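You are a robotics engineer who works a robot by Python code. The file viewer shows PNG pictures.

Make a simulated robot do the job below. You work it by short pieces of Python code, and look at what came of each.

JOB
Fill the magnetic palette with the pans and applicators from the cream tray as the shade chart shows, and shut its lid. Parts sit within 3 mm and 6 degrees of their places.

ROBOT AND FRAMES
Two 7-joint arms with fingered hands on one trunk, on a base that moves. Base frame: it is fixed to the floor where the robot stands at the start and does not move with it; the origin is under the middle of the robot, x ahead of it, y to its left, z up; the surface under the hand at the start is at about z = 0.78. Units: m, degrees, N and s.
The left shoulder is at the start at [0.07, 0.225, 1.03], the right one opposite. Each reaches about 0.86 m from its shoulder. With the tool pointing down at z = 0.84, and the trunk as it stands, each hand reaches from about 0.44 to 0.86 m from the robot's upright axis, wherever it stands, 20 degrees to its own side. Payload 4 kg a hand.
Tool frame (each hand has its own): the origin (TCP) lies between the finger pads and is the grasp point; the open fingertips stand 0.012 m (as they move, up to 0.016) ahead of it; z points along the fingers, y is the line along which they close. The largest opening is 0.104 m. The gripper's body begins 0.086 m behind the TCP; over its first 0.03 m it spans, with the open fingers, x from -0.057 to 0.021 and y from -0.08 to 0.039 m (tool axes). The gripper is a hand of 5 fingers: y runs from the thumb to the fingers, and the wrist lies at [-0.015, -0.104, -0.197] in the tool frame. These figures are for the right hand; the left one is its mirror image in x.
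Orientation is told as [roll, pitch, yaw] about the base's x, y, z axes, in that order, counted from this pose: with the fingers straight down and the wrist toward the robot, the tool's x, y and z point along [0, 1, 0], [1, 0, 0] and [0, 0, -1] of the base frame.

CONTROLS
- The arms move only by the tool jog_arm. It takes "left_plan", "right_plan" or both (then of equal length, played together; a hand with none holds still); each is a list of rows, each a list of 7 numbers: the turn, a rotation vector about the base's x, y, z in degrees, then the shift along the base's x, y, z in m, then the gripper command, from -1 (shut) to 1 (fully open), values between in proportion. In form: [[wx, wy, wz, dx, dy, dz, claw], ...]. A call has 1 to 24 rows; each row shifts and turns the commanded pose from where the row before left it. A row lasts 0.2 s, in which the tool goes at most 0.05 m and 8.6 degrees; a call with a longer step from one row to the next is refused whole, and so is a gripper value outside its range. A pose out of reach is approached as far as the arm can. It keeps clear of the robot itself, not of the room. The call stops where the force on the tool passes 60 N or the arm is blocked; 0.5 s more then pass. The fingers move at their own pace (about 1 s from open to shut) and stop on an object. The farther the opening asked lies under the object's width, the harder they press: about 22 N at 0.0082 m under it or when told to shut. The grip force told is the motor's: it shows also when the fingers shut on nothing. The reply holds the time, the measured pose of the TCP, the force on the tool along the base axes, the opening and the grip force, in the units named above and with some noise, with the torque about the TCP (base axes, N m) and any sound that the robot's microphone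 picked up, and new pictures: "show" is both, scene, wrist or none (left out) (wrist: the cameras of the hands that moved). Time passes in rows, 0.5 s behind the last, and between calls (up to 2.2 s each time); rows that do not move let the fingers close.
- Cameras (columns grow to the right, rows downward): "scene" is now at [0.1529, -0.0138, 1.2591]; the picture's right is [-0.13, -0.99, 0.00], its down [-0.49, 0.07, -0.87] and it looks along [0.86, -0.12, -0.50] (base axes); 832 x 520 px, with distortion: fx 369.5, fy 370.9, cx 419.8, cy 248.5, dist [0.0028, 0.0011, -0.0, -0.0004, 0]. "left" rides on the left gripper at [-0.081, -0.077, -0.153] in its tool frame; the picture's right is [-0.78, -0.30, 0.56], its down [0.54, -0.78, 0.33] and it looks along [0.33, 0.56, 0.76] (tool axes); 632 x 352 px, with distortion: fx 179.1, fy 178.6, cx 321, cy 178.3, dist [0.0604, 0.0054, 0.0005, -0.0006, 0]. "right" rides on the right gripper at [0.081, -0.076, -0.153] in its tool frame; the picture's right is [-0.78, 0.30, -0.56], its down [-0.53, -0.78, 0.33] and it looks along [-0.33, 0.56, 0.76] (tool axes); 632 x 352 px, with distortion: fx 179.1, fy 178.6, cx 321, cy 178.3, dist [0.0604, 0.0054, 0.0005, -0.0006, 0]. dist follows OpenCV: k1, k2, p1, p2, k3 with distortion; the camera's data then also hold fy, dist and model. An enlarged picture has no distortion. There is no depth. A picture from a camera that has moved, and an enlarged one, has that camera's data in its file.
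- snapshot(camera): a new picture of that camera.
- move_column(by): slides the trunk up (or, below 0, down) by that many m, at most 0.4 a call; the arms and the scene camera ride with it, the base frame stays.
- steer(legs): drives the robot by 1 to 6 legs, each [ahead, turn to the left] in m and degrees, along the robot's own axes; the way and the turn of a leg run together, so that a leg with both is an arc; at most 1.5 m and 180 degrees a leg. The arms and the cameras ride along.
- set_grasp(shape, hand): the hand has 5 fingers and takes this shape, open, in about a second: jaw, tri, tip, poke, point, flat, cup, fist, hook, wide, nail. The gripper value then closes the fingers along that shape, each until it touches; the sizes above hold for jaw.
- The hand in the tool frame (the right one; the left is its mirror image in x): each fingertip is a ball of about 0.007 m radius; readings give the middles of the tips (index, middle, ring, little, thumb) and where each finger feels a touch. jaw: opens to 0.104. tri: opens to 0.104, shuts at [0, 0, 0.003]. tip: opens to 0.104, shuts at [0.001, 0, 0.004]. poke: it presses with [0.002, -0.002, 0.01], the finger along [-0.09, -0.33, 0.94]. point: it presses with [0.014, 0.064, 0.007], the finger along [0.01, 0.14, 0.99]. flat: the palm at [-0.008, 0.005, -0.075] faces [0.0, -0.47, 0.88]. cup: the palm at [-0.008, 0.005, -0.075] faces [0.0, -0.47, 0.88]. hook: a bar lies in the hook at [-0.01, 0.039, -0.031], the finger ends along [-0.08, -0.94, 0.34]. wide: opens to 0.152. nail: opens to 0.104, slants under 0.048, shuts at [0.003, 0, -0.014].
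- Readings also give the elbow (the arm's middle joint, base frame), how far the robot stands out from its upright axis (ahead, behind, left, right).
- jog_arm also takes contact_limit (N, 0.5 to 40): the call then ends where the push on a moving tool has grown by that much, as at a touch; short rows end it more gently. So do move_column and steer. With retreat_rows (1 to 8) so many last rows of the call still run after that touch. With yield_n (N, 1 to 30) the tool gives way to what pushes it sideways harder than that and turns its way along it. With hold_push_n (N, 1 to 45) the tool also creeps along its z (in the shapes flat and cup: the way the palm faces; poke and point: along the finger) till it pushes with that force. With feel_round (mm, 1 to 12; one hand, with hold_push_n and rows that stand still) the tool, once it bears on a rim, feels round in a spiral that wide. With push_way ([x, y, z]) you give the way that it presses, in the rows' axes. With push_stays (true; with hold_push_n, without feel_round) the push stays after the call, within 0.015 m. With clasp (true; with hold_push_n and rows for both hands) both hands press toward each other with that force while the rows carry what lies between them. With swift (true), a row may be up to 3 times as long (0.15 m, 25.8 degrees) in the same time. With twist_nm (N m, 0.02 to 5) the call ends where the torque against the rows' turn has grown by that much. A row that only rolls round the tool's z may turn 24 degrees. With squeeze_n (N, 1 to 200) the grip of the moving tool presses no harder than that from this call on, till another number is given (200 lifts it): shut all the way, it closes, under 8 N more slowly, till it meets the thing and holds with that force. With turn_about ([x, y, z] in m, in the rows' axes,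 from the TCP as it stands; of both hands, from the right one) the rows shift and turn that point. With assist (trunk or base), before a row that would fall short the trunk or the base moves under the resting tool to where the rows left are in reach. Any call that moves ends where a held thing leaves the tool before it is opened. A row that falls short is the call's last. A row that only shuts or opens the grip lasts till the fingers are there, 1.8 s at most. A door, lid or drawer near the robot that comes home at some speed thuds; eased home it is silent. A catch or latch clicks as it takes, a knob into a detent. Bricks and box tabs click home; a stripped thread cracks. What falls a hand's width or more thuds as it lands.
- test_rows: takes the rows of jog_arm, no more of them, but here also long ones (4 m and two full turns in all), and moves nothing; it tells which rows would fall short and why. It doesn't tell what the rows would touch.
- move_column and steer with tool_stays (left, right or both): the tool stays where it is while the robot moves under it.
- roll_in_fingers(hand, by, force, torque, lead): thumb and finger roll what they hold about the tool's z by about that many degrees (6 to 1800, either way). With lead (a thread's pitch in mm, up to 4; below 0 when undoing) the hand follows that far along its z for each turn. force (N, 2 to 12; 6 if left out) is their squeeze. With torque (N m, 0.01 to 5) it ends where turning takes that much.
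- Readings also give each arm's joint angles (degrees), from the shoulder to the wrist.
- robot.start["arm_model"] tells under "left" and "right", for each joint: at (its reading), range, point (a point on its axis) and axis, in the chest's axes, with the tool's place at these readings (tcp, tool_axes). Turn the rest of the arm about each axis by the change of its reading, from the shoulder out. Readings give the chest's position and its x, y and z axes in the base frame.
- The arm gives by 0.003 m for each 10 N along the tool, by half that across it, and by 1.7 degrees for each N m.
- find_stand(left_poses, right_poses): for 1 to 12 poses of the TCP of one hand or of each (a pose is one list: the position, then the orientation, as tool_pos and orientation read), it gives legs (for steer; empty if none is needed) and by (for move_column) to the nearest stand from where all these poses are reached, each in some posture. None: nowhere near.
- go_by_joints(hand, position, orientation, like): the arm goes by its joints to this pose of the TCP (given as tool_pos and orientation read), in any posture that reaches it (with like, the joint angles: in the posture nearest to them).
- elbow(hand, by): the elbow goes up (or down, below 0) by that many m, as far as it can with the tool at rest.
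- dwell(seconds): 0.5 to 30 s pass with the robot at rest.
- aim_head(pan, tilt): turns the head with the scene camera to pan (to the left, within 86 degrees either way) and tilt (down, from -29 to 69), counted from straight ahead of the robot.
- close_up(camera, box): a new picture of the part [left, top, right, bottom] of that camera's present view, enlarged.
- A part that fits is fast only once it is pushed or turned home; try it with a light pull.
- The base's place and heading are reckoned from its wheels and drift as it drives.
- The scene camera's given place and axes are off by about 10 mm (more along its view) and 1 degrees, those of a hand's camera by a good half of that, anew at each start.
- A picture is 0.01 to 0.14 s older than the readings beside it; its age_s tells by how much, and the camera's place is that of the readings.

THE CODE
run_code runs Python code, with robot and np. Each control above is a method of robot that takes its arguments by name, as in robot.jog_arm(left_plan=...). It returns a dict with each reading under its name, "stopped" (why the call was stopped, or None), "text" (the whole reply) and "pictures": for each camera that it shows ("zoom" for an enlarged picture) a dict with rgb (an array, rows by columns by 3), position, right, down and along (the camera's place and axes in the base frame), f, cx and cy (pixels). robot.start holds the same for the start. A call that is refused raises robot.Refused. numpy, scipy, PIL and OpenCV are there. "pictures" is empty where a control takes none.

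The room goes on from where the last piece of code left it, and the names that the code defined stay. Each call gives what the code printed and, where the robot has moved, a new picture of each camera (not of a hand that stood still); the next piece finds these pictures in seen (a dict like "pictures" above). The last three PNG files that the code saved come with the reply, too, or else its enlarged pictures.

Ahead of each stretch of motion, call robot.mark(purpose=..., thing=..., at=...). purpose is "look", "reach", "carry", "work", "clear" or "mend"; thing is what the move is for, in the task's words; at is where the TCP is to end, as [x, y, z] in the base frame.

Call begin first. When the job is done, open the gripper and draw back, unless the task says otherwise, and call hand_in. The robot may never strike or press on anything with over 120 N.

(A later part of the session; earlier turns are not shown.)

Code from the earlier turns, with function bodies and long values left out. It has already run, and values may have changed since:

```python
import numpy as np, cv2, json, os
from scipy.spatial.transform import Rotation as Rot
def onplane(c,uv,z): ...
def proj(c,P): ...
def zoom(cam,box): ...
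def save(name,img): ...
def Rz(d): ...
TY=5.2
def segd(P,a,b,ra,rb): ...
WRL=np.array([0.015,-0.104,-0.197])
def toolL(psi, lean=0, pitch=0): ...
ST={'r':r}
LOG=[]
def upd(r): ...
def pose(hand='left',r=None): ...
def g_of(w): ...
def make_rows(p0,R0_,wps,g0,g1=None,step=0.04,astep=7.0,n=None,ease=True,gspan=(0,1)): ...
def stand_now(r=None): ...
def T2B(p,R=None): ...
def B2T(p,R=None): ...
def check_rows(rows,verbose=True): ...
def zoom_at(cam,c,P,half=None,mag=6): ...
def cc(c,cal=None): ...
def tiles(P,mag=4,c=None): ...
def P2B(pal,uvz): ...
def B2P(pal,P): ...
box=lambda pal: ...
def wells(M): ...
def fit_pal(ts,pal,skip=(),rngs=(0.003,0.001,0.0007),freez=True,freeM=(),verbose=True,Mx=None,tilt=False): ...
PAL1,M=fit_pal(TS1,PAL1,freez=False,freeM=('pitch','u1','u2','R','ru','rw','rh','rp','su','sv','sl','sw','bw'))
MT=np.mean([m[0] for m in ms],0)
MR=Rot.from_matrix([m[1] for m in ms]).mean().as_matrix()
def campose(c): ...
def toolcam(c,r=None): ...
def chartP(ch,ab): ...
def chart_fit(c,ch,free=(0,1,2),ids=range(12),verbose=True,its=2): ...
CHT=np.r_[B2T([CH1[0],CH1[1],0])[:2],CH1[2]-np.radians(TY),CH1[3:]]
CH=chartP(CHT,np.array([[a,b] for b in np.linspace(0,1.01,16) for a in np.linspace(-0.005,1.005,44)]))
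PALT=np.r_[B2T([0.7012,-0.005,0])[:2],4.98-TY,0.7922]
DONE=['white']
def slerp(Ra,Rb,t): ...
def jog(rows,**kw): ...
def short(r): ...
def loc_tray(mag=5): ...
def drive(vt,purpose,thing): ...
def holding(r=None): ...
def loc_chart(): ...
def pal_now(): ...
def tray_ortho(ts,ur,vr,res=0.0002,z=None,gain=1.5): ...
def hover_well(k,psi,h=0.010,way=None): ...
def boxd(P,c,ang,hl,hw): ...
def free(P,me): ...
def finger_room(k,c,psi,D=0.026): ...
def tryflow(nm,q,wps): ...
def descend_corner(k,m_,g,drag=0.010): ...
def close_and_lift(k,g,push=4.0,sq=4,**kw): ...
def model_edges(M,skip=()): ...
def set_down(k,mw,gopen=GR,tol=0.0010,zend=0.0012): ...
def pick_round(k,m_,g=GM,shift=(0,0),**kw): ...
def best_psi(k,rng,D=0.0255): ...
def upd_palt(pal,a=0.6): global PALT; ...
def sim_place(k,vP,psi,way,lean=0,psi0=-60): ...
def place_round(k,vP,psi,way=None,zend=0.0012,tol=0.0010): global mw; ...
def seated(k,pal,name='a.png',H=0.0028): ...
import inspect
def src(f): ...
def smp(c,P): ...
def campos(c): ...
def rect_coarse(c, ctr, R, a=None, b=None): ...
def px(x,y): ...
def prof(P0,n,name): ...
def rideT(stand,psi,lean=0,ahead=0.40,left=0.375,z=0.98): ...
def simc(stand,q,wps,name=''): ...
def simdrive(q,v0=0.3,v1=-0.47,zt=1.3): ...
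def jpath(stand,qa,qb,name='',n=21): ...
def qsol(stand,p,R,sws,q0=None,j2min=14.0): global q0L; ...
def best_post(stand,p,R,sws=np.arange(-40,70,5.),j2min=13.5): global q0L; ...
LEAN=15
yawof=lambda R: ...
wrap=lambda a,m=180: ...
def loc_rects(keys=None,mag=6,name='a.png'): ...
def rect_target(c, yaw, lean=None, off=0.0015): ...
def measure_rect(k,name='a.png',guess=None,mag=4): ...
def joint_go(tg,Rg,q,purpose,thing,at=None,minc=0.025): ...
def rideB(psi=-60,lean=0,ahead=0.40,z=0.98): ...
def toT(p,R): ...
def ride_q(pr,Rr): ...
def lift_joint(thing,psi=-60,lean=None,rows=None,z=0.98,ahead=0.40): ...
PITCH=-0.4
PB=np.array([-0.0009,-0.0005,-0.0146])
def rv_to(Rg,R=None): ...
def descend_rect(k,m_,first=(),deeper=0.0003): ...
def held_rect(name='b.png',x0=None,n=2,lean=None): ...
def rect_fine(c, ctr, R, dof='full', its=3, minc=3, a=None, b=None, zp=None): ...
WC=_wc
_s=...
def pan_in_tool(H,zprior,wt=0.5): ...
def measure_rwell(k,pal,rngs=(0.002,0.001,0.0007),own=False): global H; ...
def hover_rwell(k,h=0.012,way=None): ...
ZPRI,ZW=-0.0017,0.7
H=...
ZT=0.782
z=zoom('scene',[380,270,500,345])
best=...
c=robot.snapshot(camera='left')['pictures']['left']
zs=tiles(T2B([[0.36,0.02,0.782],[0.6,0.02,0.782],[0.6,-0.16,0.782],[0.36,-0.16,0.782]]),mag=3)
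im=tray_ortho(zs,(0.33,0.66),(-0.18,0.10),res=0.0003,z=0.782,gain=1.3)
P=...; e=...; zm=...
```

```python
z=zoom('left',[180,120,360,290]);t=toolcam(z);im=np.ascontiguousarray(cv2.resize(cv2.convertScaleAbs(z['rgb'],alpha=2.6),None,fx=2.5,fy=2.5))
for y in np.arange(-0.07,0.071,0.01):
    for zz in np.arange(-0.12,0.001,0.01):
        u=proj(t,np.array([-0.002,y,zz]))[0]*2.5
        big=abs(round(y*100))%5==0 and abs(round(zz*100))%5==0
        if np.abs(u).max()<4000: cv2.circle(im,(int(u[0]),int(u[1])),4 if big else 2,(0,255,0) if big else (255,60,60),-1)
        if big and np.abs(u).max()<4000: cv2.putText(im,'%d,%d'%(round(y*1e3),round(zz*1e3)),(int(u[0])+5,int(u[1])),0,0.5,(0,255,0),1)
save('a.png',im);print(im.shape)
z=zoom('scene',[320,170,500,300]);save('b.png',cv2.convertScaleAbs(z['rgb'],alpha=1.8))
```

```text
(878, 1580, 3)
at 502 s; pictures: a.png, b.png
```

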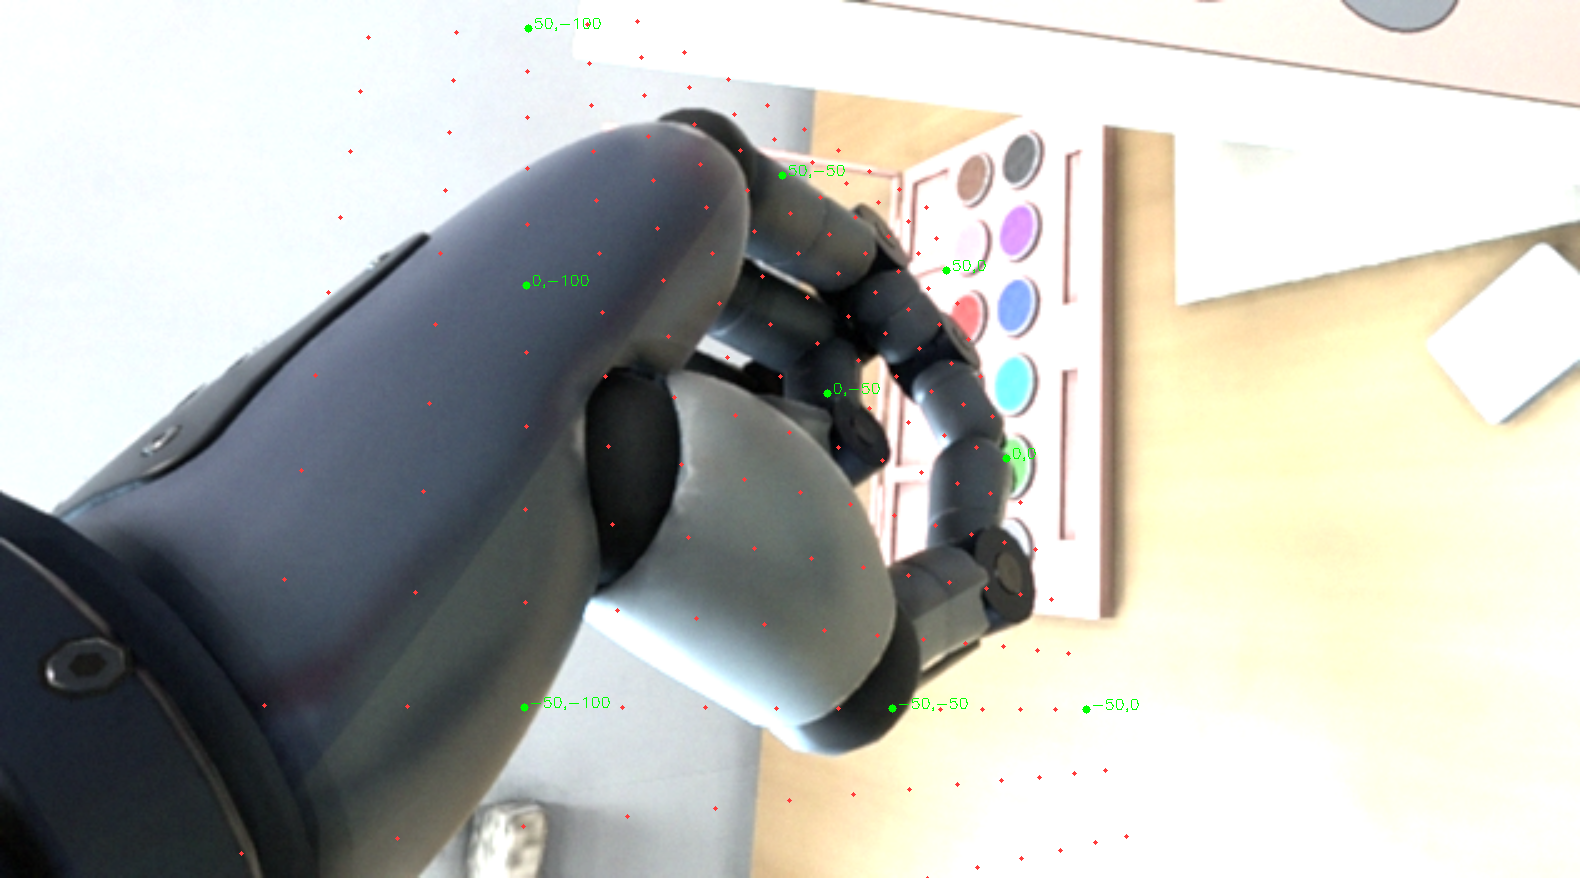

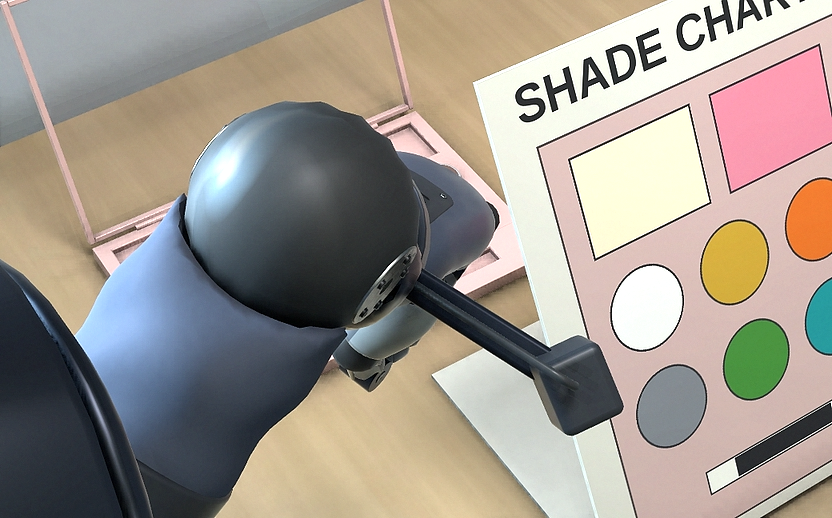

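```python
def hand_caps(w):
    a=w/2+0.007;s_=w/0.04
    I=[np.array(x) for x in ([-.002,a,-.014],[-.002,0.025+0.018*s_,-.018-.005*s_],[-.003,0.038+0.014*s_,-.034-.006*s_],[-.004,.043,-.068])]
    T_=[np.array(x) for x in ([-.001,-a-.001,-.015],[-.001,-0.028-0.018*s_,-.016-.004*s_],[-.003,-.044-.008*s_,-.048],[-.003,-.035,-.085])]
    C={'idx0':(I[0],I[1],.007),'idx1':(I[1],I[2],.0075),'idx2':(I[2],I[3],.0095),'mcp':(I[3],[.043,.037,-.078],.011),'th0':(T_[0],T_[1],.0075),'th1':(T_[1],T_[2],.009),'th2':(T_[2],T_[3],.019),
       'mid':([.012,.043,-.068],[.011,.018,-.038],.008),'ring':([.028,.04,-.072],[.027,.017,-.043],.008),'little':([.044,.037,-.078],[.042,.014,-.048],.008),
       'palmI':([-.005,.03,-.08],[-.002,-.07,-.15],.018),'palmL':([.04,.028,-.085],[.036,-.07,-.15],.018),'wrist':([.015,-.08,-.165],WRL,.042),'cam':([-.087,-.087,-.166],[-.087,-.087,-.168],.024),'rod':([-.087,-.087,-.168],WRL,.008)}
    return {k:(np.array(a,float),np.array(b,float),r) for k,(a,b,r) in C.items()}
CHF=chartP(CHT,np.stack(np.meshgrid(np.r_[0,0.01,0.02,np.linspace(0.04,0.96,32),0.98,0.99,1],np.linspace(0,1,80)),-1).reshape(-1,2))
def hand_clear(p,R,w,P=None,top=3):
    P=CHF if P is None else P;d={k:segd(P,p+R@a,p+R@b,r,r) for k,(a,b,r) in hand_caps(w).items()};o=sorted(d.items(),key=lambda x:x[1])[:top]
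    return o[0][1],' '.join('%s %.0f'%(k,v*1e3) for k,v in o)
def lid_pts(palt=None):
    palt=PALT if palt is None else palt;V,Hh=np.meshgrid(np.linspace(-0.1255,0.1255,64),np.linspace(0,0.158,60));return P2B(palt,np.stack([0.082+0.33*Hh,V,Hh],-1).reshape(-1,3))
PC_=np.array([0.4375,-0.0325,0.787]);e1=Rz(32.7)@[1,0,0]
for lean in (0,-10,-15,-20,-25):
    for off in (0,0.003):
        Rg=toolL(32.7-90,lean,-1.2);tg=PC_+[0,0,0.0005]+e1*off-Rg@PB
        print(lean,off,hand_clear(tg,Rg,0.04)[1],'| 15mm up:',hand_clear(tg+[0,0,0.015],Rg,0.04)[1],'| back',hand_clear(tg+[0.01,0.02,0.03],Rg,0.04)[1])
for lean in (0,8,12,15):
    Rg=Rz(PALT[2])@toolL(-90,lean,-0.4);tg=P2B(PALT,[*wells(M)['pinkR'],0.0085])-Rg@PB;print('lid',lean,hand_clear(tg,Rg,0.046,lid_pts())[1])
for pit in (0,-10,-15,-20):
    Rg=Rz(PALT[2])@toolL(0,0,pit);tg=P2B(PALT,[*wells(M)['creamR'],0.0085])-Rg@PB;print('lid short side',pit,hand_clear(tg,Rg,0.035,lid_pts())[1])
st=stand_now();print(st)
for lean in (-15,-22):
    Rg=toolL(32.7-90,lean,-1.2);tg=PC_+[0,0,0.0005]-Rg@PB;p0,R0_=toT(*pose())
    simc(st,ST['r']['left_joint angles'],[(np.array([0.455,0.025,0.88]),slerp(R0_,Rg,0.7)),(tg+[0.01,0.02,0.03],Rg),(tg+[0,0,0.014],Rg),(tg,Rg)],'pick')
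```

```text
0 0 palmI 2 mcp 21 idx2 22 | 15mm up: palmI -3 mcp 13 idx2 15 | back palmI 14 mcp 21 idx2 22
0 0.003 palmI 5 mcp 23 idx2 24 | 15mm up: palmI -1 mcp 15 idx2 17 | back palmI 17 mcp 23 idx2 25
-10 0 palmI 13 mcp 28 idx2 29 | 15mm up: palmI 7 mcp 20 idx2 22 | back palmI 24 mcp 29 idx2 31
-10 0.003 palmI 16 mcp 30 idx2 32 | 15mm up: palmI 10 mcp 23 idx2 24 | back palmI 26 mcp 32 idx2 34
-15 0 palmI 19 mcp 32 idx2 33 | 15mm up: palmI 13 mcp 25 idx2 26 | back palmI 29 mcp 34 idx2 35
-15 0.003 palmI 22 mcp 34 idx2 36 | 15mm up: palmI 16 mcp 27 idx2 28 | back palmI 31 mcp 37 idx2 38
-20 0 palmI 25 mcp 36 idx2 38 | 15mm up: palmI 18 mcp 29 idx2 30 | back palmI 34 mcp 39 idx2 40
-20 0.003 palmI 27 mcp 39 idx2 40 | 15mm up: palmI 21 mcp 31 idx2 33 | back palmI 37 mcp 41 idx2 43
-25 0 palmI 30 mcp 41 idx2 42 | 15mm up: palmI 24 mcp 33 idx2 35 | back palmI 39 mcp 43 idx2 45
-25 0.003 palmI 33 mcp 43 idx2 45 | 15mm up: palmI 27 mcp 36 idx2 37 | back palmI 42 mcp 46 idx2 47
lid 0 little -8 palmL -7 mcp -5
lid 8 little -4 palmL 4 mcp 5
lid 12 little -1 palmL 10 ring 10
lid 15 little 2 ring 12 palmL 14
lid short side 0 idx2 -9 mcp -8 mid -5
lid short side -10 idx2 -8 idx0 -5 idx1 -2
lid short side -15 idx2 -8 idx1 -6 idx0 -5
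lid short side -20 idx2 -7 idx1 -6 idx0 -5
[np.float64(0.02584107234762145), np.float64(0.3437031400657156), np.float64(-89.66043782438621), 1.2984]
pick                   [404. 125.  29. 117.  18.  49.] sw 33 err 0 n8 [-23.  13.  22. 104.  23. -46.  18.]
pick                   [403. 131.  36. 113.  24.  51.] sw 35 err 0 n8 [-23.  13.  25. 101.  35. -43.  12.]
at 502 s; pictures: none, as the robot has not moved
```

```python
def GRIP(rot,lean): return dict(rot=rot,lean=lean,pitch=-1.8 if rot else -0.4,PB=np.array([-0.0015,-0.0007,-0.0142] if rot else [-0.0009,-0.0005,-0.0146]),g=g_of(0.039) if rot else g_of(0.0505))
def Rlev(G): return toolL(-G['rot'],G['lean'],G['pitch'])      # tool axes in the pan's axes
def rect_target(c,yaw,G,dz=0.0003,off=0.0):
    Rg=Rz(yaw)@Rlev(G);side=Rz(yaw-G['rot'])@np.array([0,-1.,0]);return np.array(c)+[0,0,dz]+side*off-Rg@G['PB'],Rg
def check_hand(rows,w,lid=True):
    p,R=pose();best=(9,'');bl=(9,'');LP=lid_pts()
    for row in rows:
        for s_ in range(2):
            p=p+np.array(row[3:6])/2;R=Rot.from_rotvec(np.radians(row[:3])/2).as_matrix()@R;pt,Rt=toT(p,R)
            best=min(best,hand_clear(pt,Rt,w))
            if lid: bl=min(bl,hand_clear(pt,Rt,w,LP))
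    print('  hand to chart:',best[1],'| to lid:',bl[1]);return best[0],bl[0]
def measure_rect(guess,G,name='a.png',mag=4,off=0.0,dz=0.0003):
    c=robot.snapshot(camera='left')['pictures']['left'];P,R=guess;zm=zoom_at('left',cc(c),P,mag=mag);z=cc(zm)
    o=rect_coarse(z,P,R)
    e=rect_fine(z,*(o[:2] if o and o[2]>=30 else (P,R)),'flat')
    im=cv2.resize(cv2.convertScaleAbs(zm['rgb'],alpha=1.4),None,fx=1.5,fy=1.5)
    if e is not None:
        for u in proj(z,e['pts']): cv2.circle(im,(int(u[0]*1.5+.75),int(u[1]*1.5+.75)),1,(255,0,0),-1)
    save(name,im)
    if e is None: print('  no fit',o and o[2]);return None
    e2=rect_fine(z,e['c'],e['R'],'size',its=2);pt,Rt=campose(zm);yaw=yawof(e['R']);tg,Rg=rect_target(e['c'],yaw,G,dz,off);d=tg-pt;w=rv_to(Rg,Rt)
    print('  pan',B2T(e['c']).round(4),'yaw %.1f'%(yaw-TY+WC[2]),e['sides'],'mad %.3f'%e['mad'],'size',e2 and np.round([e2['a']*1e3,e2['b']*1e3],2),'| to go (pan axes) mm',(e['R'].T@d*1e3).round(1),'turn',w.round(1))
    return dict(d=d,w=w,c=e['c'],R=e['R'])
G=GRIP(90,-20);ZPT=0.787
P,R=T2B([0.4370,-0.0322,ZPT],Rz(32.7));tg,Rg=rect_target(P,yawof(R),G);p0,R0_=pose()
th=tg+Rz(TY-WC[2])@np.array([0.008,0.016,0.028])
rows=make_rows(p0,R0_,[(T2B([0.46,0.03,0.885]),slerp(R0_,Rg,0.75)),(th,Rg)],-1,G['g'],gspan=(0,0.4))
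a=check_rows(rows);b=check_hand(rows,0.04);tx=robot.test_rows(left_plan=rows)['text'].split('\n')[0];print(tx)
if b[0]>0.015 and 'every row' in tx:
    robot.mark(purpose='mend',thing='cream rectangular pan that fell on the table',at=tg.tolist())
    r=jog(rows);short(r);m_=measure_rect((P,R),G)
```

```text
rows 8 clear [404. 152.  54. 134.  36.  71.] swivel end 38 q end [-27.  13.  28. 108.  34. -46.  14.]
  hand to chart: palmI 31 mcp 36 idx2 38 | to lid: mcp 260 palmL 260 little 262
every row is in reach
  t 506.0 stop: None p [0.455, 0.0508, 0.8017] [-19.9, -1.7, -47.9] F [0.1, 0.3, 0.3] w 0.04 q [-27.9, 13.9, 26.5, 108.3, 33.4, -45.8, 15.4] 
  pan [ 0.4364 -0.0313  0.787 ] yaw 32.5 [8, 30, 33, 0] mad 0.147 size [23.36 16.33] | to go (pan axes) mm [-15.7 -10.5 -29.6] turn [-0.2  0.1 -0. ]
at 507 s; pictures: scene, left, a.png
```

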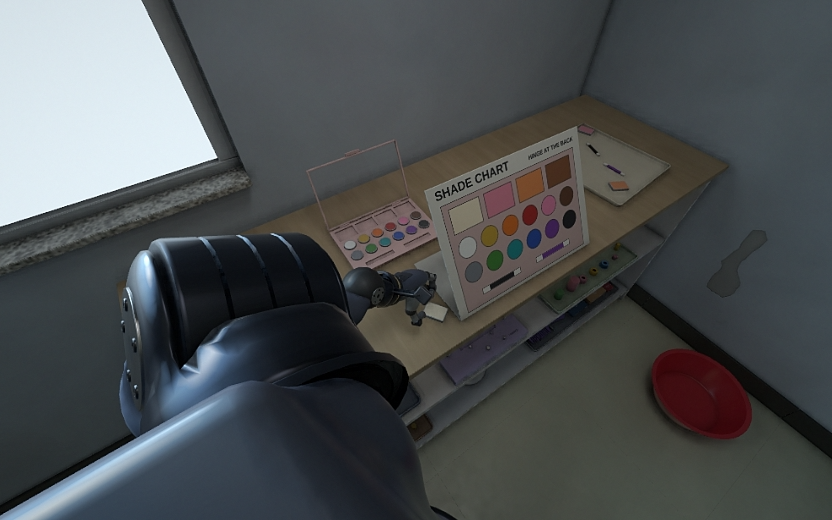

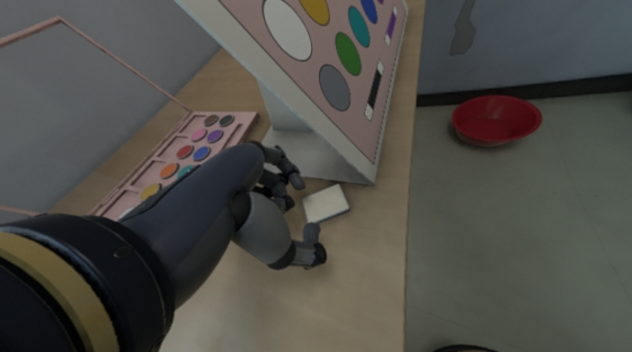

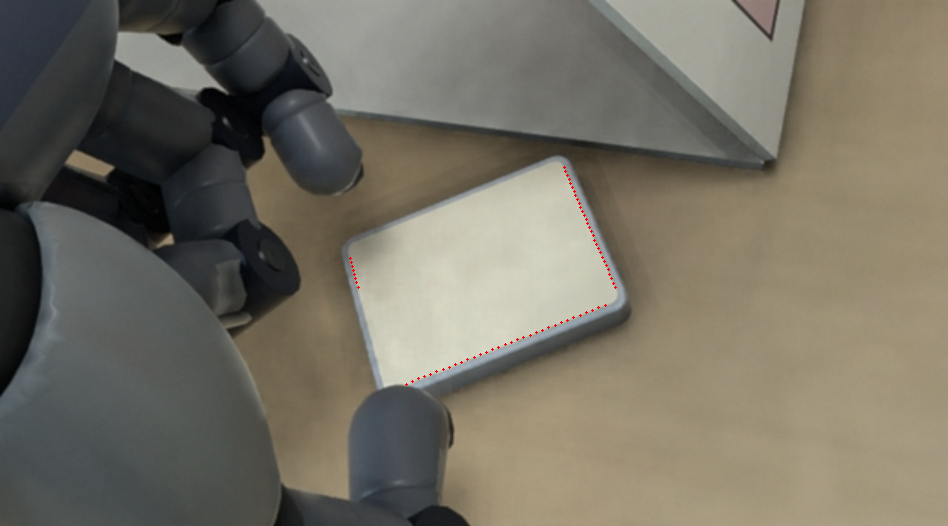

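```python
def descend(m_,G,extra=0.0,limit=3,**kw):
    d,w,g=m_['d'],m_['w'],G['g'];dz=d[2]-extra;a=min(0,dz+0.011)
    rows=[[*(w*.6),d[0]*.6,d[1]*.6,a*0.45,g],[*(w*.4),d[0]*.4,d[1]*.4,a*0.55,g]]+[[0,0,0,0,0,(dz-a)*f,g] for f in (0.45,0.35,0.2)]
    r=jog(rows,contact_limit=limit);short(r);print('  touch',r.get('left_touch'),'tips',r['left_fingertips'][0],r['left_fingertips'][4])
    return measure_rect((m_['c'],m_['R']),G,**kw)
m2=descend(m_,G)
```

```text
t 511.5 stop: stopped in row 5 (left hand): the force on the tool changed by as much as was asked; the commanded pose now lies on the row's line, as far along as the tool got p [0.4485, 0.0313, 0.7737] [-20.3, -1.9, -48.0] F [-0.1, -0.2, 0.9] w 0.04 q [-24.3, 12.8, 23.8, 102.4, 31.7, -42.2, 14.2] 
  touch [None, None, None, None, [0.0036, -0.0301, -0.0064]] tips [-0.0008, 0.0272, -0.0131] [-0.0002, -0.027, -0.0149]
  pan [ 0.4379 -0.0315  0.787 ] yaw 32.6 [0, 30, 34, 27] mad 0.046 size [23.63 16.42] | to go (pan axes) mm [ 0.7 -0.5 -2.1] turn [ 0.3 -0.1  0. ]
at 512 s; pictures: scene, left, a.png
```

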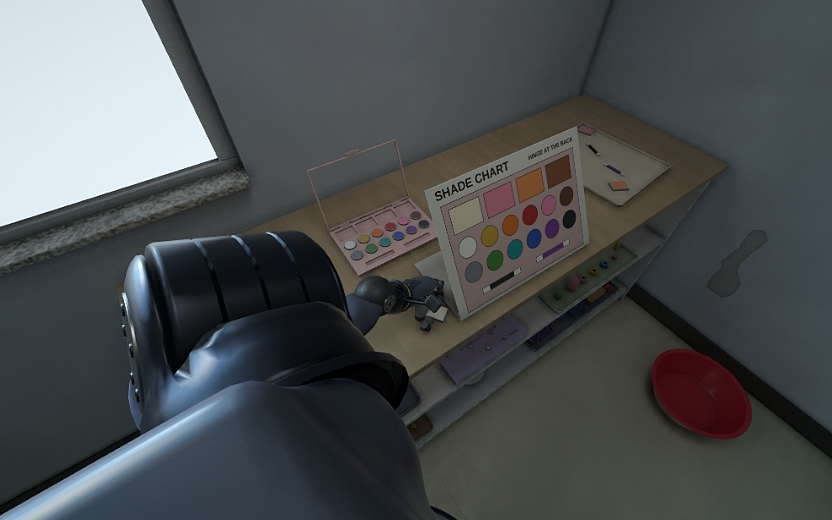

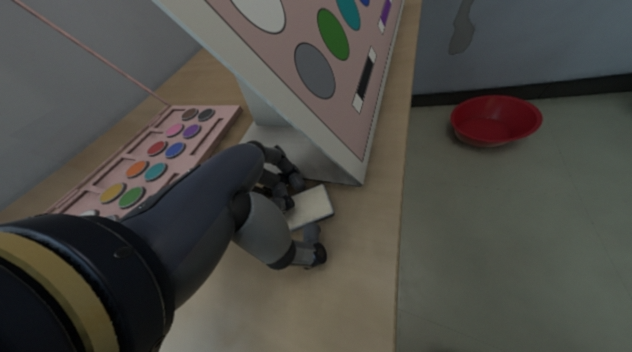

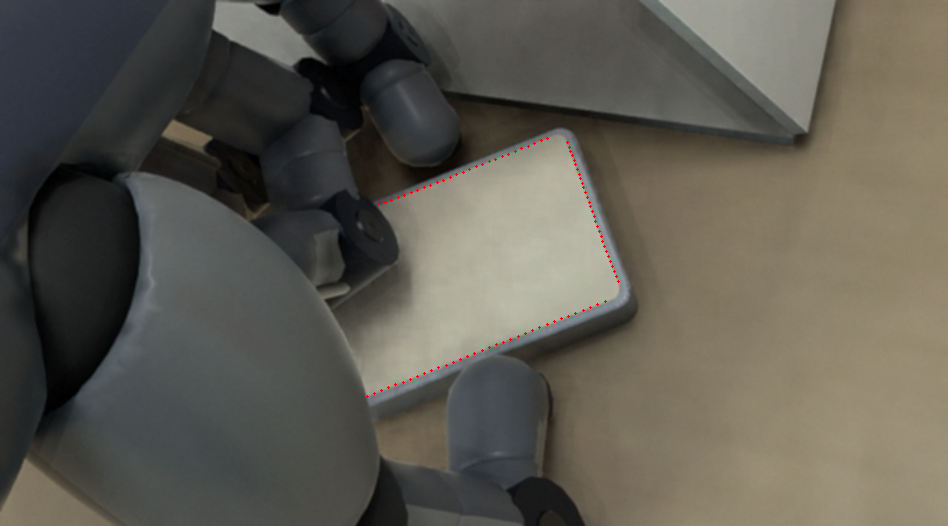

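```python
def held_rect(G,name='b.png',x0=None,n=1,dof='full'):
    c=robot.snapshot(camera='left')['pictures']['left'];p,R=pose();zs=[zoom_at('left',cc(c),p+R@np.array([-0.001,0,-0.013]),mag=4.5) for i in range(n)]
    zm=dict(zs[0]);zm['rgb']=np.mean([z['rgb'] for z in zs],0);t=toolcam(zm);Rl=Rlev(G)
    c0,R0_=x0 or (G['PB']+Rl.T@np.array([0,0,-0.0007]),Rl.T.copy());e=None
    for tr in range(2):
        if tr or x0 is None:
            o=rect_coarse(t,c0,R0_)
            if o and o[2]>=28 and np.linalg.norm(o[0]-c0)<0.006 and abs(yawof(R0_.T@o[1]))<8: c0,R0_=o[:2]
        e=rect_fine(t,c0,R0_,'flat',its=2)
        if e is not None: e=rect_fine(t,e['c'],e['R'],dof,its=3)
        if e is not None and sum(e['sides'])>55 and np.linalg.norm(e['c']-c0)<0.007: break
        e=None
    im=cv2.resize(cv2.convertScaleAbs(zm['rgb'],alpha=1.5),None,fx=1.5,fy=1.5)
    if e is not None:
        for u in proj(t,e['pts']): cv2.circle(im,(int(u[0]*1.5+.75),int(u[1]*1.5+.75)),1,(255,0,0),-1)
    if name: save(name,im)
    held_rect.zm=zm
    if e is None: print('  held rect not found');return None
    print('  held rect: top centre rel. ball line (pan axes) mm',(Rl@(e['c']-G['PB'])*1e3).round(2),'turn',np.degrees(Rot.from_matrix(Rl@e['R']).as_rotvec()).round(1),e['sides'],'mad %.3f'%e['mad'])
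    return e['c'],e['R']
def tips(r): print('  tips',r['left_fingertips'][0],r['left_fingertips'][4],'ff',r['left_finger_force'],'touch',r.get('left_touch'))
def press_close(G,sq=5,push=4):
    r=jog([[0,0,0,0,0,0,G['g']]]*2+[[0,0,0,0,0,0,-1]]*2,squeeze_n=sq,hold_push_n=push);short(r);tips(r);return held_rect(G,name='a.png')
H=press_close(G)
```

```text
t 516.1 stop: None p [0.4485, 0.0332, 0.7746] [-20.3, -1.8, -47.9] F [-0.4, 1.5, 3.7] w 0.0318 q [-24.3, 12.8, 23.7, 102.2, 31.7, -42.1, 14.2] 
  tips [-0.0026, 0.0225, -0.0146] [-0.0035, -0.0248, -0.0158] ff 5.1 touch [[-0.0019, 0.0179, -0.0146], None, None, None, [-0.0003, -0.0219, -0.0095]]
  held rect: top centre rel. ball line (pan axes) mm [ 0.58 -1.21 -3.12] turn [-0.5 -0.2  0.6] [2, 30, 27, 27] mad 0.017
at 517 s; pictures: scene, left, a.png
```

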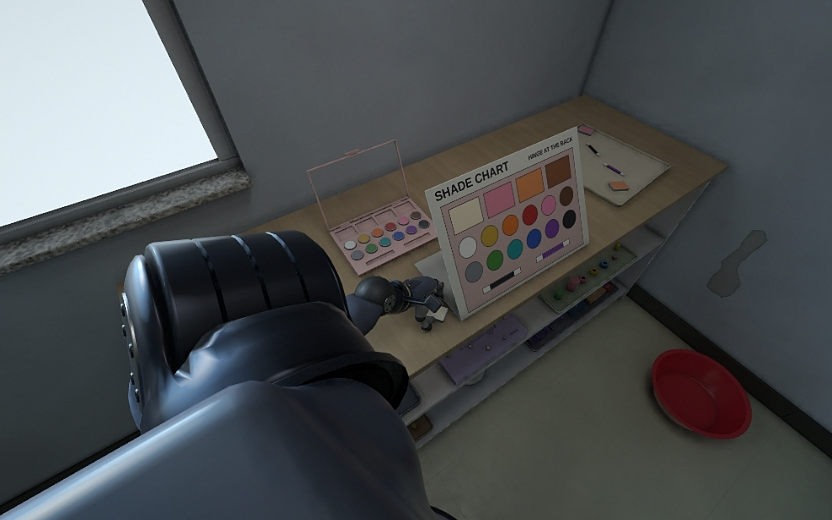

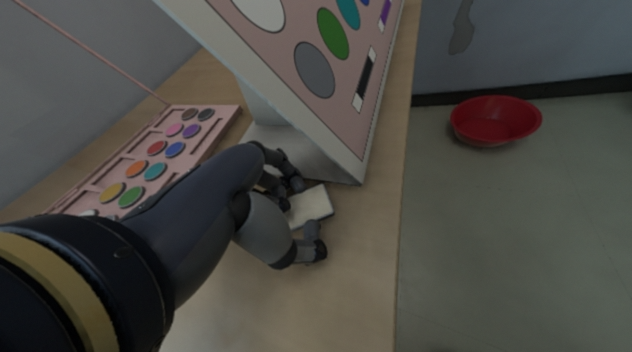

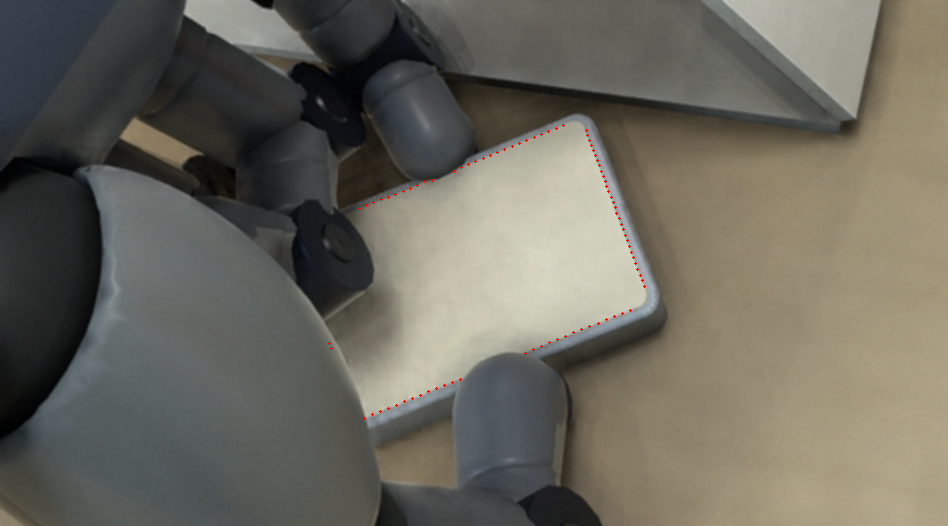

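```python
CORN=np.array([M['bf']+0.0140,M['bw']-0.0140])
def pan_in_tool(H,G,zprior,wt):
    Rl=Rlev(G);cam=toolcam(dict(position=MT,right=MR[:,0],down=MR[:,1],along=MR[:,2]))['position']
    z=(Rl@(H[0]-G['PB']))[2];zc=(Rl@(cam-G['PB']))[2];zz=z*(1-wt)+zprior*wt;c=cam+(H[0]-cam)*(zz-zc)/(z-zc)
    return c-0.007*H[1][:,2],H[1]
def measure_at(pal,uv,yaw,G,rngs=(0.002,0.001,0.0007),skip=(),zprior=-0.0015,wt=0.5):
    global H
    ts=tiles(box(pal),mag=3.5);pal,_=fit_pal(ts,pal,skip=tuple(DONE)+tuple(skip),rngs=rngs);measure_at.ts=ts
    h=held_rect(G,x0=H)
    if h is None: return pal,None,None
    H=h;b,Rp_=pan_in_tool(H,G,zprior,wt);pt,Rt=campose(ts[0]);err=np.r_[uv,0]-B2P(pal,pt+Rt@b)
    rv=np.degrees(Rot.from_matrix(Rz(pal[2]+yaw)@(Rt@Rp_).T).as_rotvec())
    print('  pan->place mm',(err*1000).round(2),'turn (palette axes)',(Rz(pal[2]).T@rv).round(1));return pal,err,rv
pal=pal_now();b,_=pan_in_tool(H,G,-0.0015,0.5);Rg=Rz(pal[2]+45)@Rlev(G);tg=P2B(pal,[*CORN,0.009])-Rg@b
p0,R0_=pose();p1=p0+[0,0,0.013];tv=lambda d:Rz(TY-WC[2])@np.array(d)
rows=[[0,0,0,0,0,0.006,-1],[0,0,0,0,0,0.007,-1]]+make_rows(p1,R0_,[(p1+tv([0.025,0.03,0.008]),R0_),(tg+tv([-0.06,-0.005,0.002]),slerp(R0_,Rg,0.8)),(tg,Rg)],-1,step=0.03)
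a=check_rows(rows);b_=check_hand(rows,0.035);tx=robot.test_rows(left_plan=rows)['text'].split('\n')[0];print(tx)
if min(b_)>0.012 and 'every row' in tx:
    robot.mark(purpose='mend',thing='cream rectangular pan to the corner of the palette, to be gripped by its ends',at=(tg-[0,0,0.009]).tolist())
    r=jog(rows);short(r);tips(r)
    if holding(): pal,err,rv=measure_at(pal,CORN,45,G,rngs=(0.006,0.003,0.001,0.0007))
```

```text
rows 11 clear [420. 135.  38. 120.  25.  54.] swivel end 61 q end [-32.  29.  38.  86.  60. -37.   5.]
  hand to chart: palmI 20 mcp 29 idx2 31 | to lid: mcp 87 little 89 palmL 89
every row is in reach
  t 521.9 stop: None p [0.6283, 0.1359, 0.7949] [-19.9, -1.5, -36.9] F [-0.7, -0.1, -0.2] w 0.031 q [-32.4, 29.9, 37.7, 86.0, 59.6, -36.9, 5.3] 
  tips [-0.0017, 0.0223, -0.0127] [-0.0015, -0.0248, -0.0151] ff 2.5 touch [[-0.0025, 0.0169, -0.013], None, None, None, [-0.0011, -0.0186, -0.0129]]
pal [0.7133 0.0412 7.3234 0.7921] n 218 inl 188 mad mm 0.138
  held rect not found
at 523 s; pictures: scene, left, b.png
```

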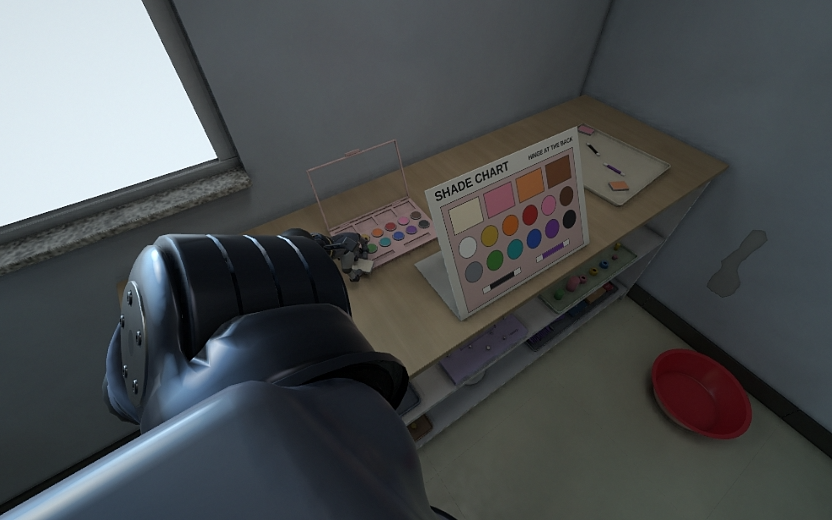

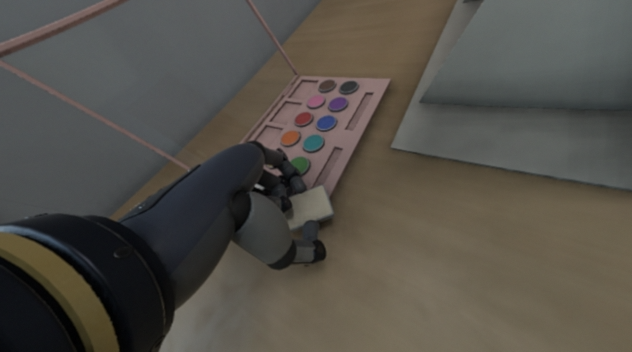

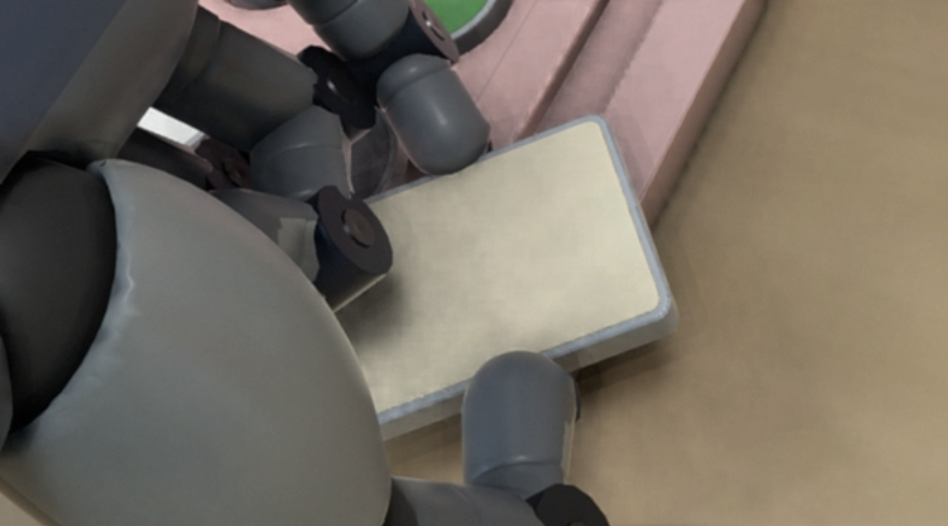

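```python
def measure_at(pal,uv,yaw,G,rngs=(0.002,0.001,0.0007),skip=(),zprior=-0.0015,wt=0.5,dof='full'):
    global H
    ts=tiles(box(pal),mag=3.5);pal,_=fit_pal(ts,pal,skip=tuple(DONE)+tuple(skip),rngs=rngs);measure_at.ts=ts
    h=held_rect(G,x0=H,dof=dof)
    if h is None: return pal,None,None
    H=h;b,Rp_=pan_in_tool(H,G,zprior,wt);pt,Rt=campose(ts[0]);err=np.r_[uv,0]-B2P(pal,pt+Rt@b)
    rv=np.degrees(Rot.from_matrix(Rz(pal[2]+yaw)@(Rt@Rp_).T).as_rotvec())
    print('  pan->place mm',(err*1000).round(2),'turn (palette axes)',(Rz(pal[2]).T@rv).round(1));return pal,err,rv
H=(H[0]+Rlev(G).T@np.array([-0.002,0,0]),Rlev(G).T.copy())
pal,err,rv=measure_at(pal,CORN,45,G,dof='flat',zprior=-0.0025,wt=1)
if err is not None and np.linalg.norm(err[:2])<0.008:
    d=Rz(pal[2])@err;dz=d[2]-0.001
    r=jog([[0,0,rv[2]*.7,d[0]*.8,d[1]*.8,dz*.35,-1],[0,0,rv[2]*.3,d[0]*.2,d[1]*.2,dz*.4,-1],[0,0,0,0,0,dz*.25,-1]],contact_limit=1.5);short(r);tips(r)
    pal,err,rv=measure_at(pal,CORN,45,G,dof='flat',zprior=-0.0025,wt=1)
```

```text
pal [0.7134 0.0411 7.2943 0.792 ] n 218 inl 182 mad mm 0.109
  held rect: top centre rel. ball line (pan axes) mm [ 0.42 -0.7  -3.12] turn [0.  0.  0.9] [0, 30, 27, 25] mad 0.064
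  pan->place mm [ 2.07  5.71 -7.73] turn (palette axes) [-0.2 -0.1 -1. ]
  t 528.9 stop: stopped in row 3 (left hand): the force on the tool changed by as much as was asked; the commanded pose now lies on the row's line, as far along as the tool got p [0.63, 0.1406, 0.7911] [-19.9, -1.5, -37.8] F [1.8, -2.3, 2.0] w 0.0312 q [-32.8, 30.5, 37.3, 84.4, 62.8, -36.1, 2.0] 
  tips [-0.0022, 0.022, -0.0142] [-0.0015, -0.0248, -0.0151] ff 2.6 touch [[0.0025, 0.0173, -0.0089], None, None, None, None]
pal [0.7142 0.0436 7.3025 0.7921] n 225 inl 185 mad mm 0.137
  held rect: top centre rel. ball line (pan axes) mm [ 5.07  1.32 -3.12] turn [0.  0.  0.7] [0, 30, 0, 27] mad 0.030
  pan->place mm [-1.67 -3.55 -2.75] turn (palette axes) [-0.2 -0.1 -0. ]
at 530 s; pictures: scene, left, b.png
```

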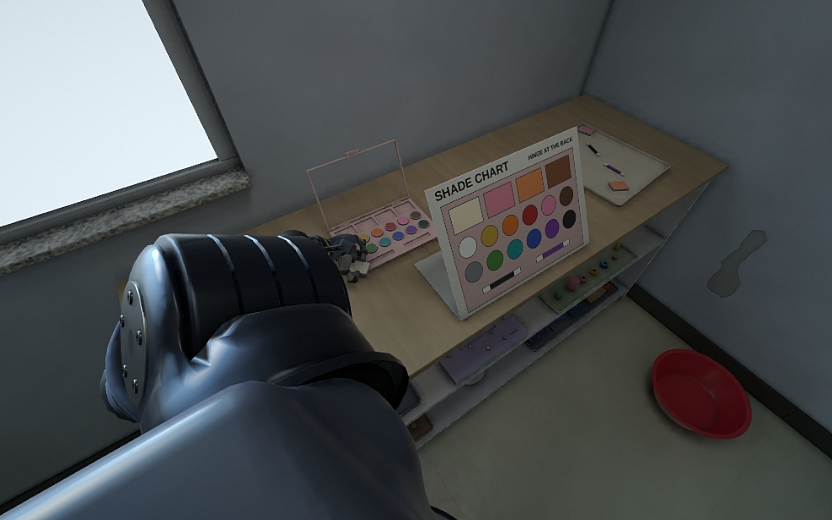

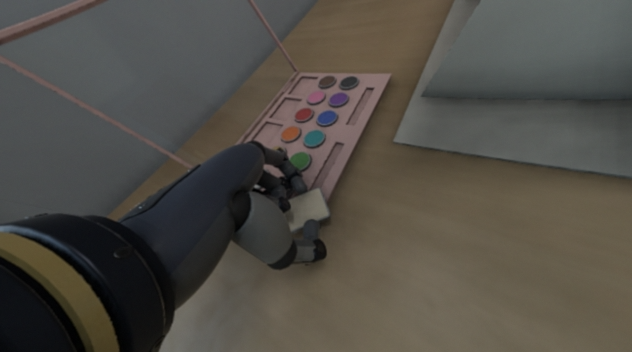

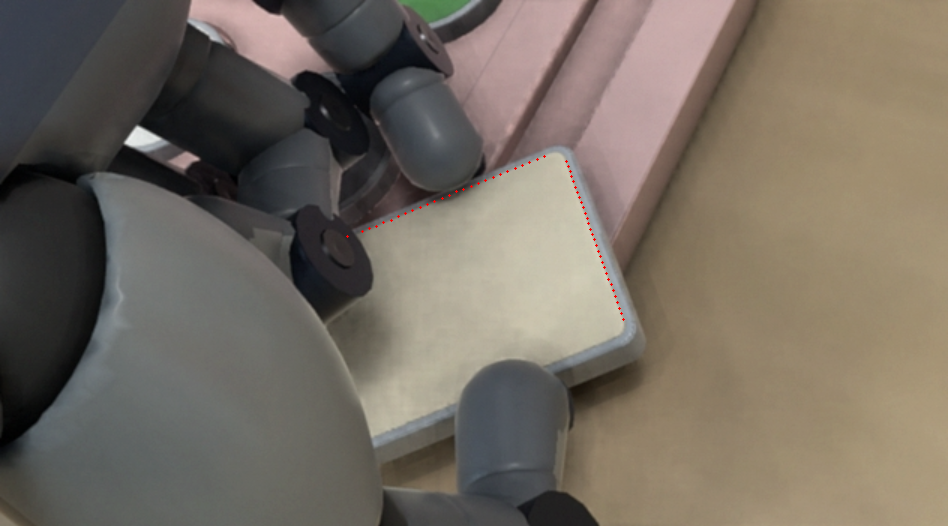

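```python
z=zoom('scene',[325,235,395,290]);save('a.png',cv2.convertScaleAbs(z['rgb'],alpha=1.7))
z=zoom('left',[262,165,368,255]);save('b.png',cv2.resize(cv2.convertScaleAbs(z['rgb'],alpha=1.5),None,fx=2,fy=2))
r=upd(robot.dwell(seconds=0.5));short(r);tips(r);print(r['left_torque'])
```

```text
t 534.2 stop: None p [0.63, 0.1403, 0.7902] [-20.0, -1.6, -37.6] F [-1.3, -0.2, 4.1] w 0.0299 q [-32.7, 30.4, 37.3, 84.4, 62.6, -35.9, 2.1] 
  tips [-0.0027, 0.0215, -0.0129] [-0.0017, -0.0243, -0.0151] ff 4.3 touch [[0.0008, 0.0177, -0.0079], None, None, None, [0.0005, -0.019, -0.0084]]
[-0.01, 0.01, 0.01]
at 534 s; pictures: scene, a.png, b.png
```

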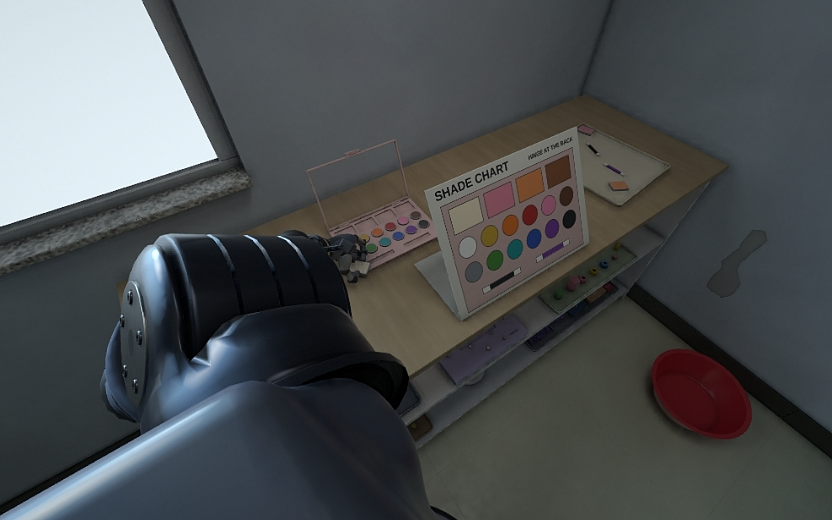

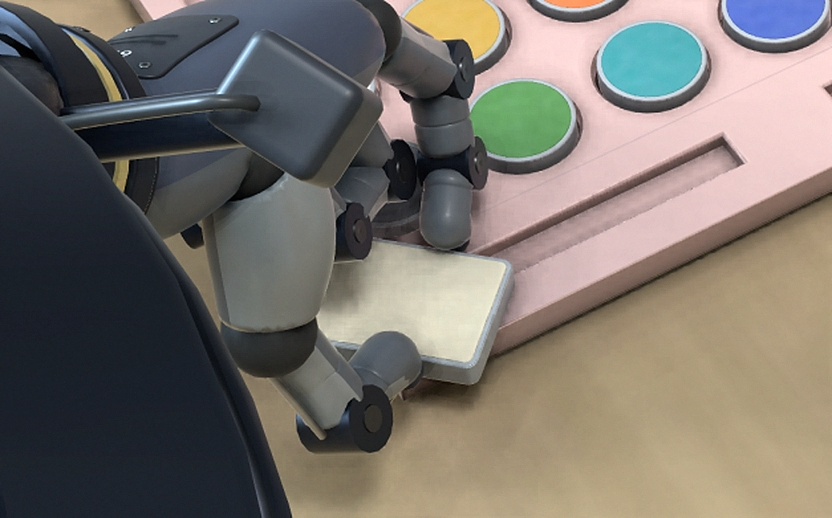

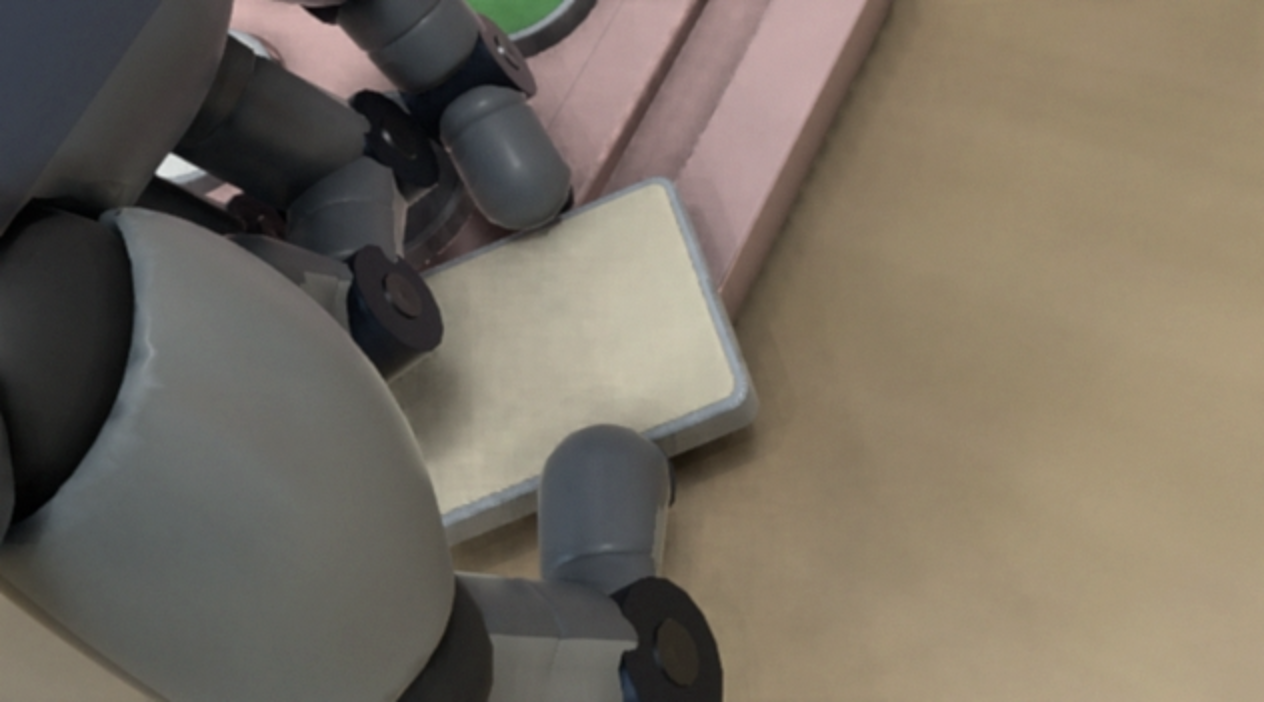

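```python
def regrip_rows(c,yaw,G0,G1,hb=0.016,rise=0.011):
    tg,Rg=rect_target(c,yaw,G1,dz=hb,off=0.0015);p0,R0_=pose();b0=p0+R0_@G0['PB'];b1=tg+Rg@G1['PB'];bm=np.r_[b0[:2],b1[2]]
    wps=[(bm-R0_@G1['PB'],R0_)]+[(bm+(b1-bm)*t-slerp(R0_,Rg,t)@G1['PB'],slerp(R0_,Rg,t)) for t in (0.33,0.66,1.0)]
    return [[0,0,0,0,0,0,G0['g']]]+make_rows(p0,R0_,wps,G0['g'],G1['g'],gspan=(0.3,0.8),astep=7.5)
G0=G;G=GRIP(0,20);cP=P2B(pal,[CORN[0]+0.0033,CORN[1]+0.0028,0.007]);yw=pal[2]-135
rows=regrip_rows(cP,yw,G0,G);a=check_rows(rows);b_=check_hand(rows,0.05);tx=robot.test_rows(left_plan=rows)['text'].split('\n')[0];print(tx,np.cumsum(np.array(rows)[:,5]).round(4))
if min(b_)>0.012 and 'every row' in tx:
    robot.mark(purpose='reach',thing='cream rectangular pan, by its ends',at=rect_target(cP,yw,G,-0.002)[0].tolist())
    r=jog(rows);short(r);tips(r)
    ts=tiles(box(pal),mag=3.5);pal,_=fit_pal(ts,pal,skip=tuple(DONE),rngs=(0.004,0.002,0.001,0.0007))
    m_=measure_rect((np.r_[cP[:2],pal[3]+0.007],Rz(yw)),G,off=0.0015,dz=-0.002)
    if m_: q_=B2P(pal,m_['c']);print('from front/left edge mm',(q_[0]-M['bf'])*1e3,(M['bw']-q_[1])*1e3,'yaw',yawof(m_['R'])-pal[2])
```

```text
rows 16 clear [393. 228. 176. 141. 137. 201.] swivel end 70 q end [ -31.   43.   34.   73.   97.  -59. -110.]
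  hand to chart: cam 146 rod 163 palmI 205 | to lid: mcp 82 little 85 palmL 85
every row is in reach [0.     0.0109 0.0108 0.0107 0.0106 0.0105 0.0105 0.0106 0.0106 0.0107 0.0108 0.0109 0.011  0.0112 0.0114 0.0115]
  t 541.1 stop: None p [0.6376, 0.1468, 0.7987] [20.3, -0.2, -128.1] F [-0.2, -0.1, 0.5] w 0.0504 q [-30.2, 42.2, 34.4, 72.3, 95.6, -59.3, -110.9] 
  tips [-0.0007, 0.0324, -0.0111] [-0.0006, -0.0328, -0.0128] ff 0.0 touch None
pal [0.7158 0.0444 7.2651 0.7924] n 92 inl 67 mad mm 0.198
  pan [0.6353 0.0508 0.7994] yaw -136.3 [8, 21, 15, 34] mad 0.055 size [23.63 16.5 ] | to go (pan axes) mm [  2.8   1.4 -16. ] turn [-0.   0.3  0.4]
from front/left edge mm 15.33766711761371 12.716305864220761 yaw -134.6913262596425
at 542 s; pictures: scene, left, a.png
```

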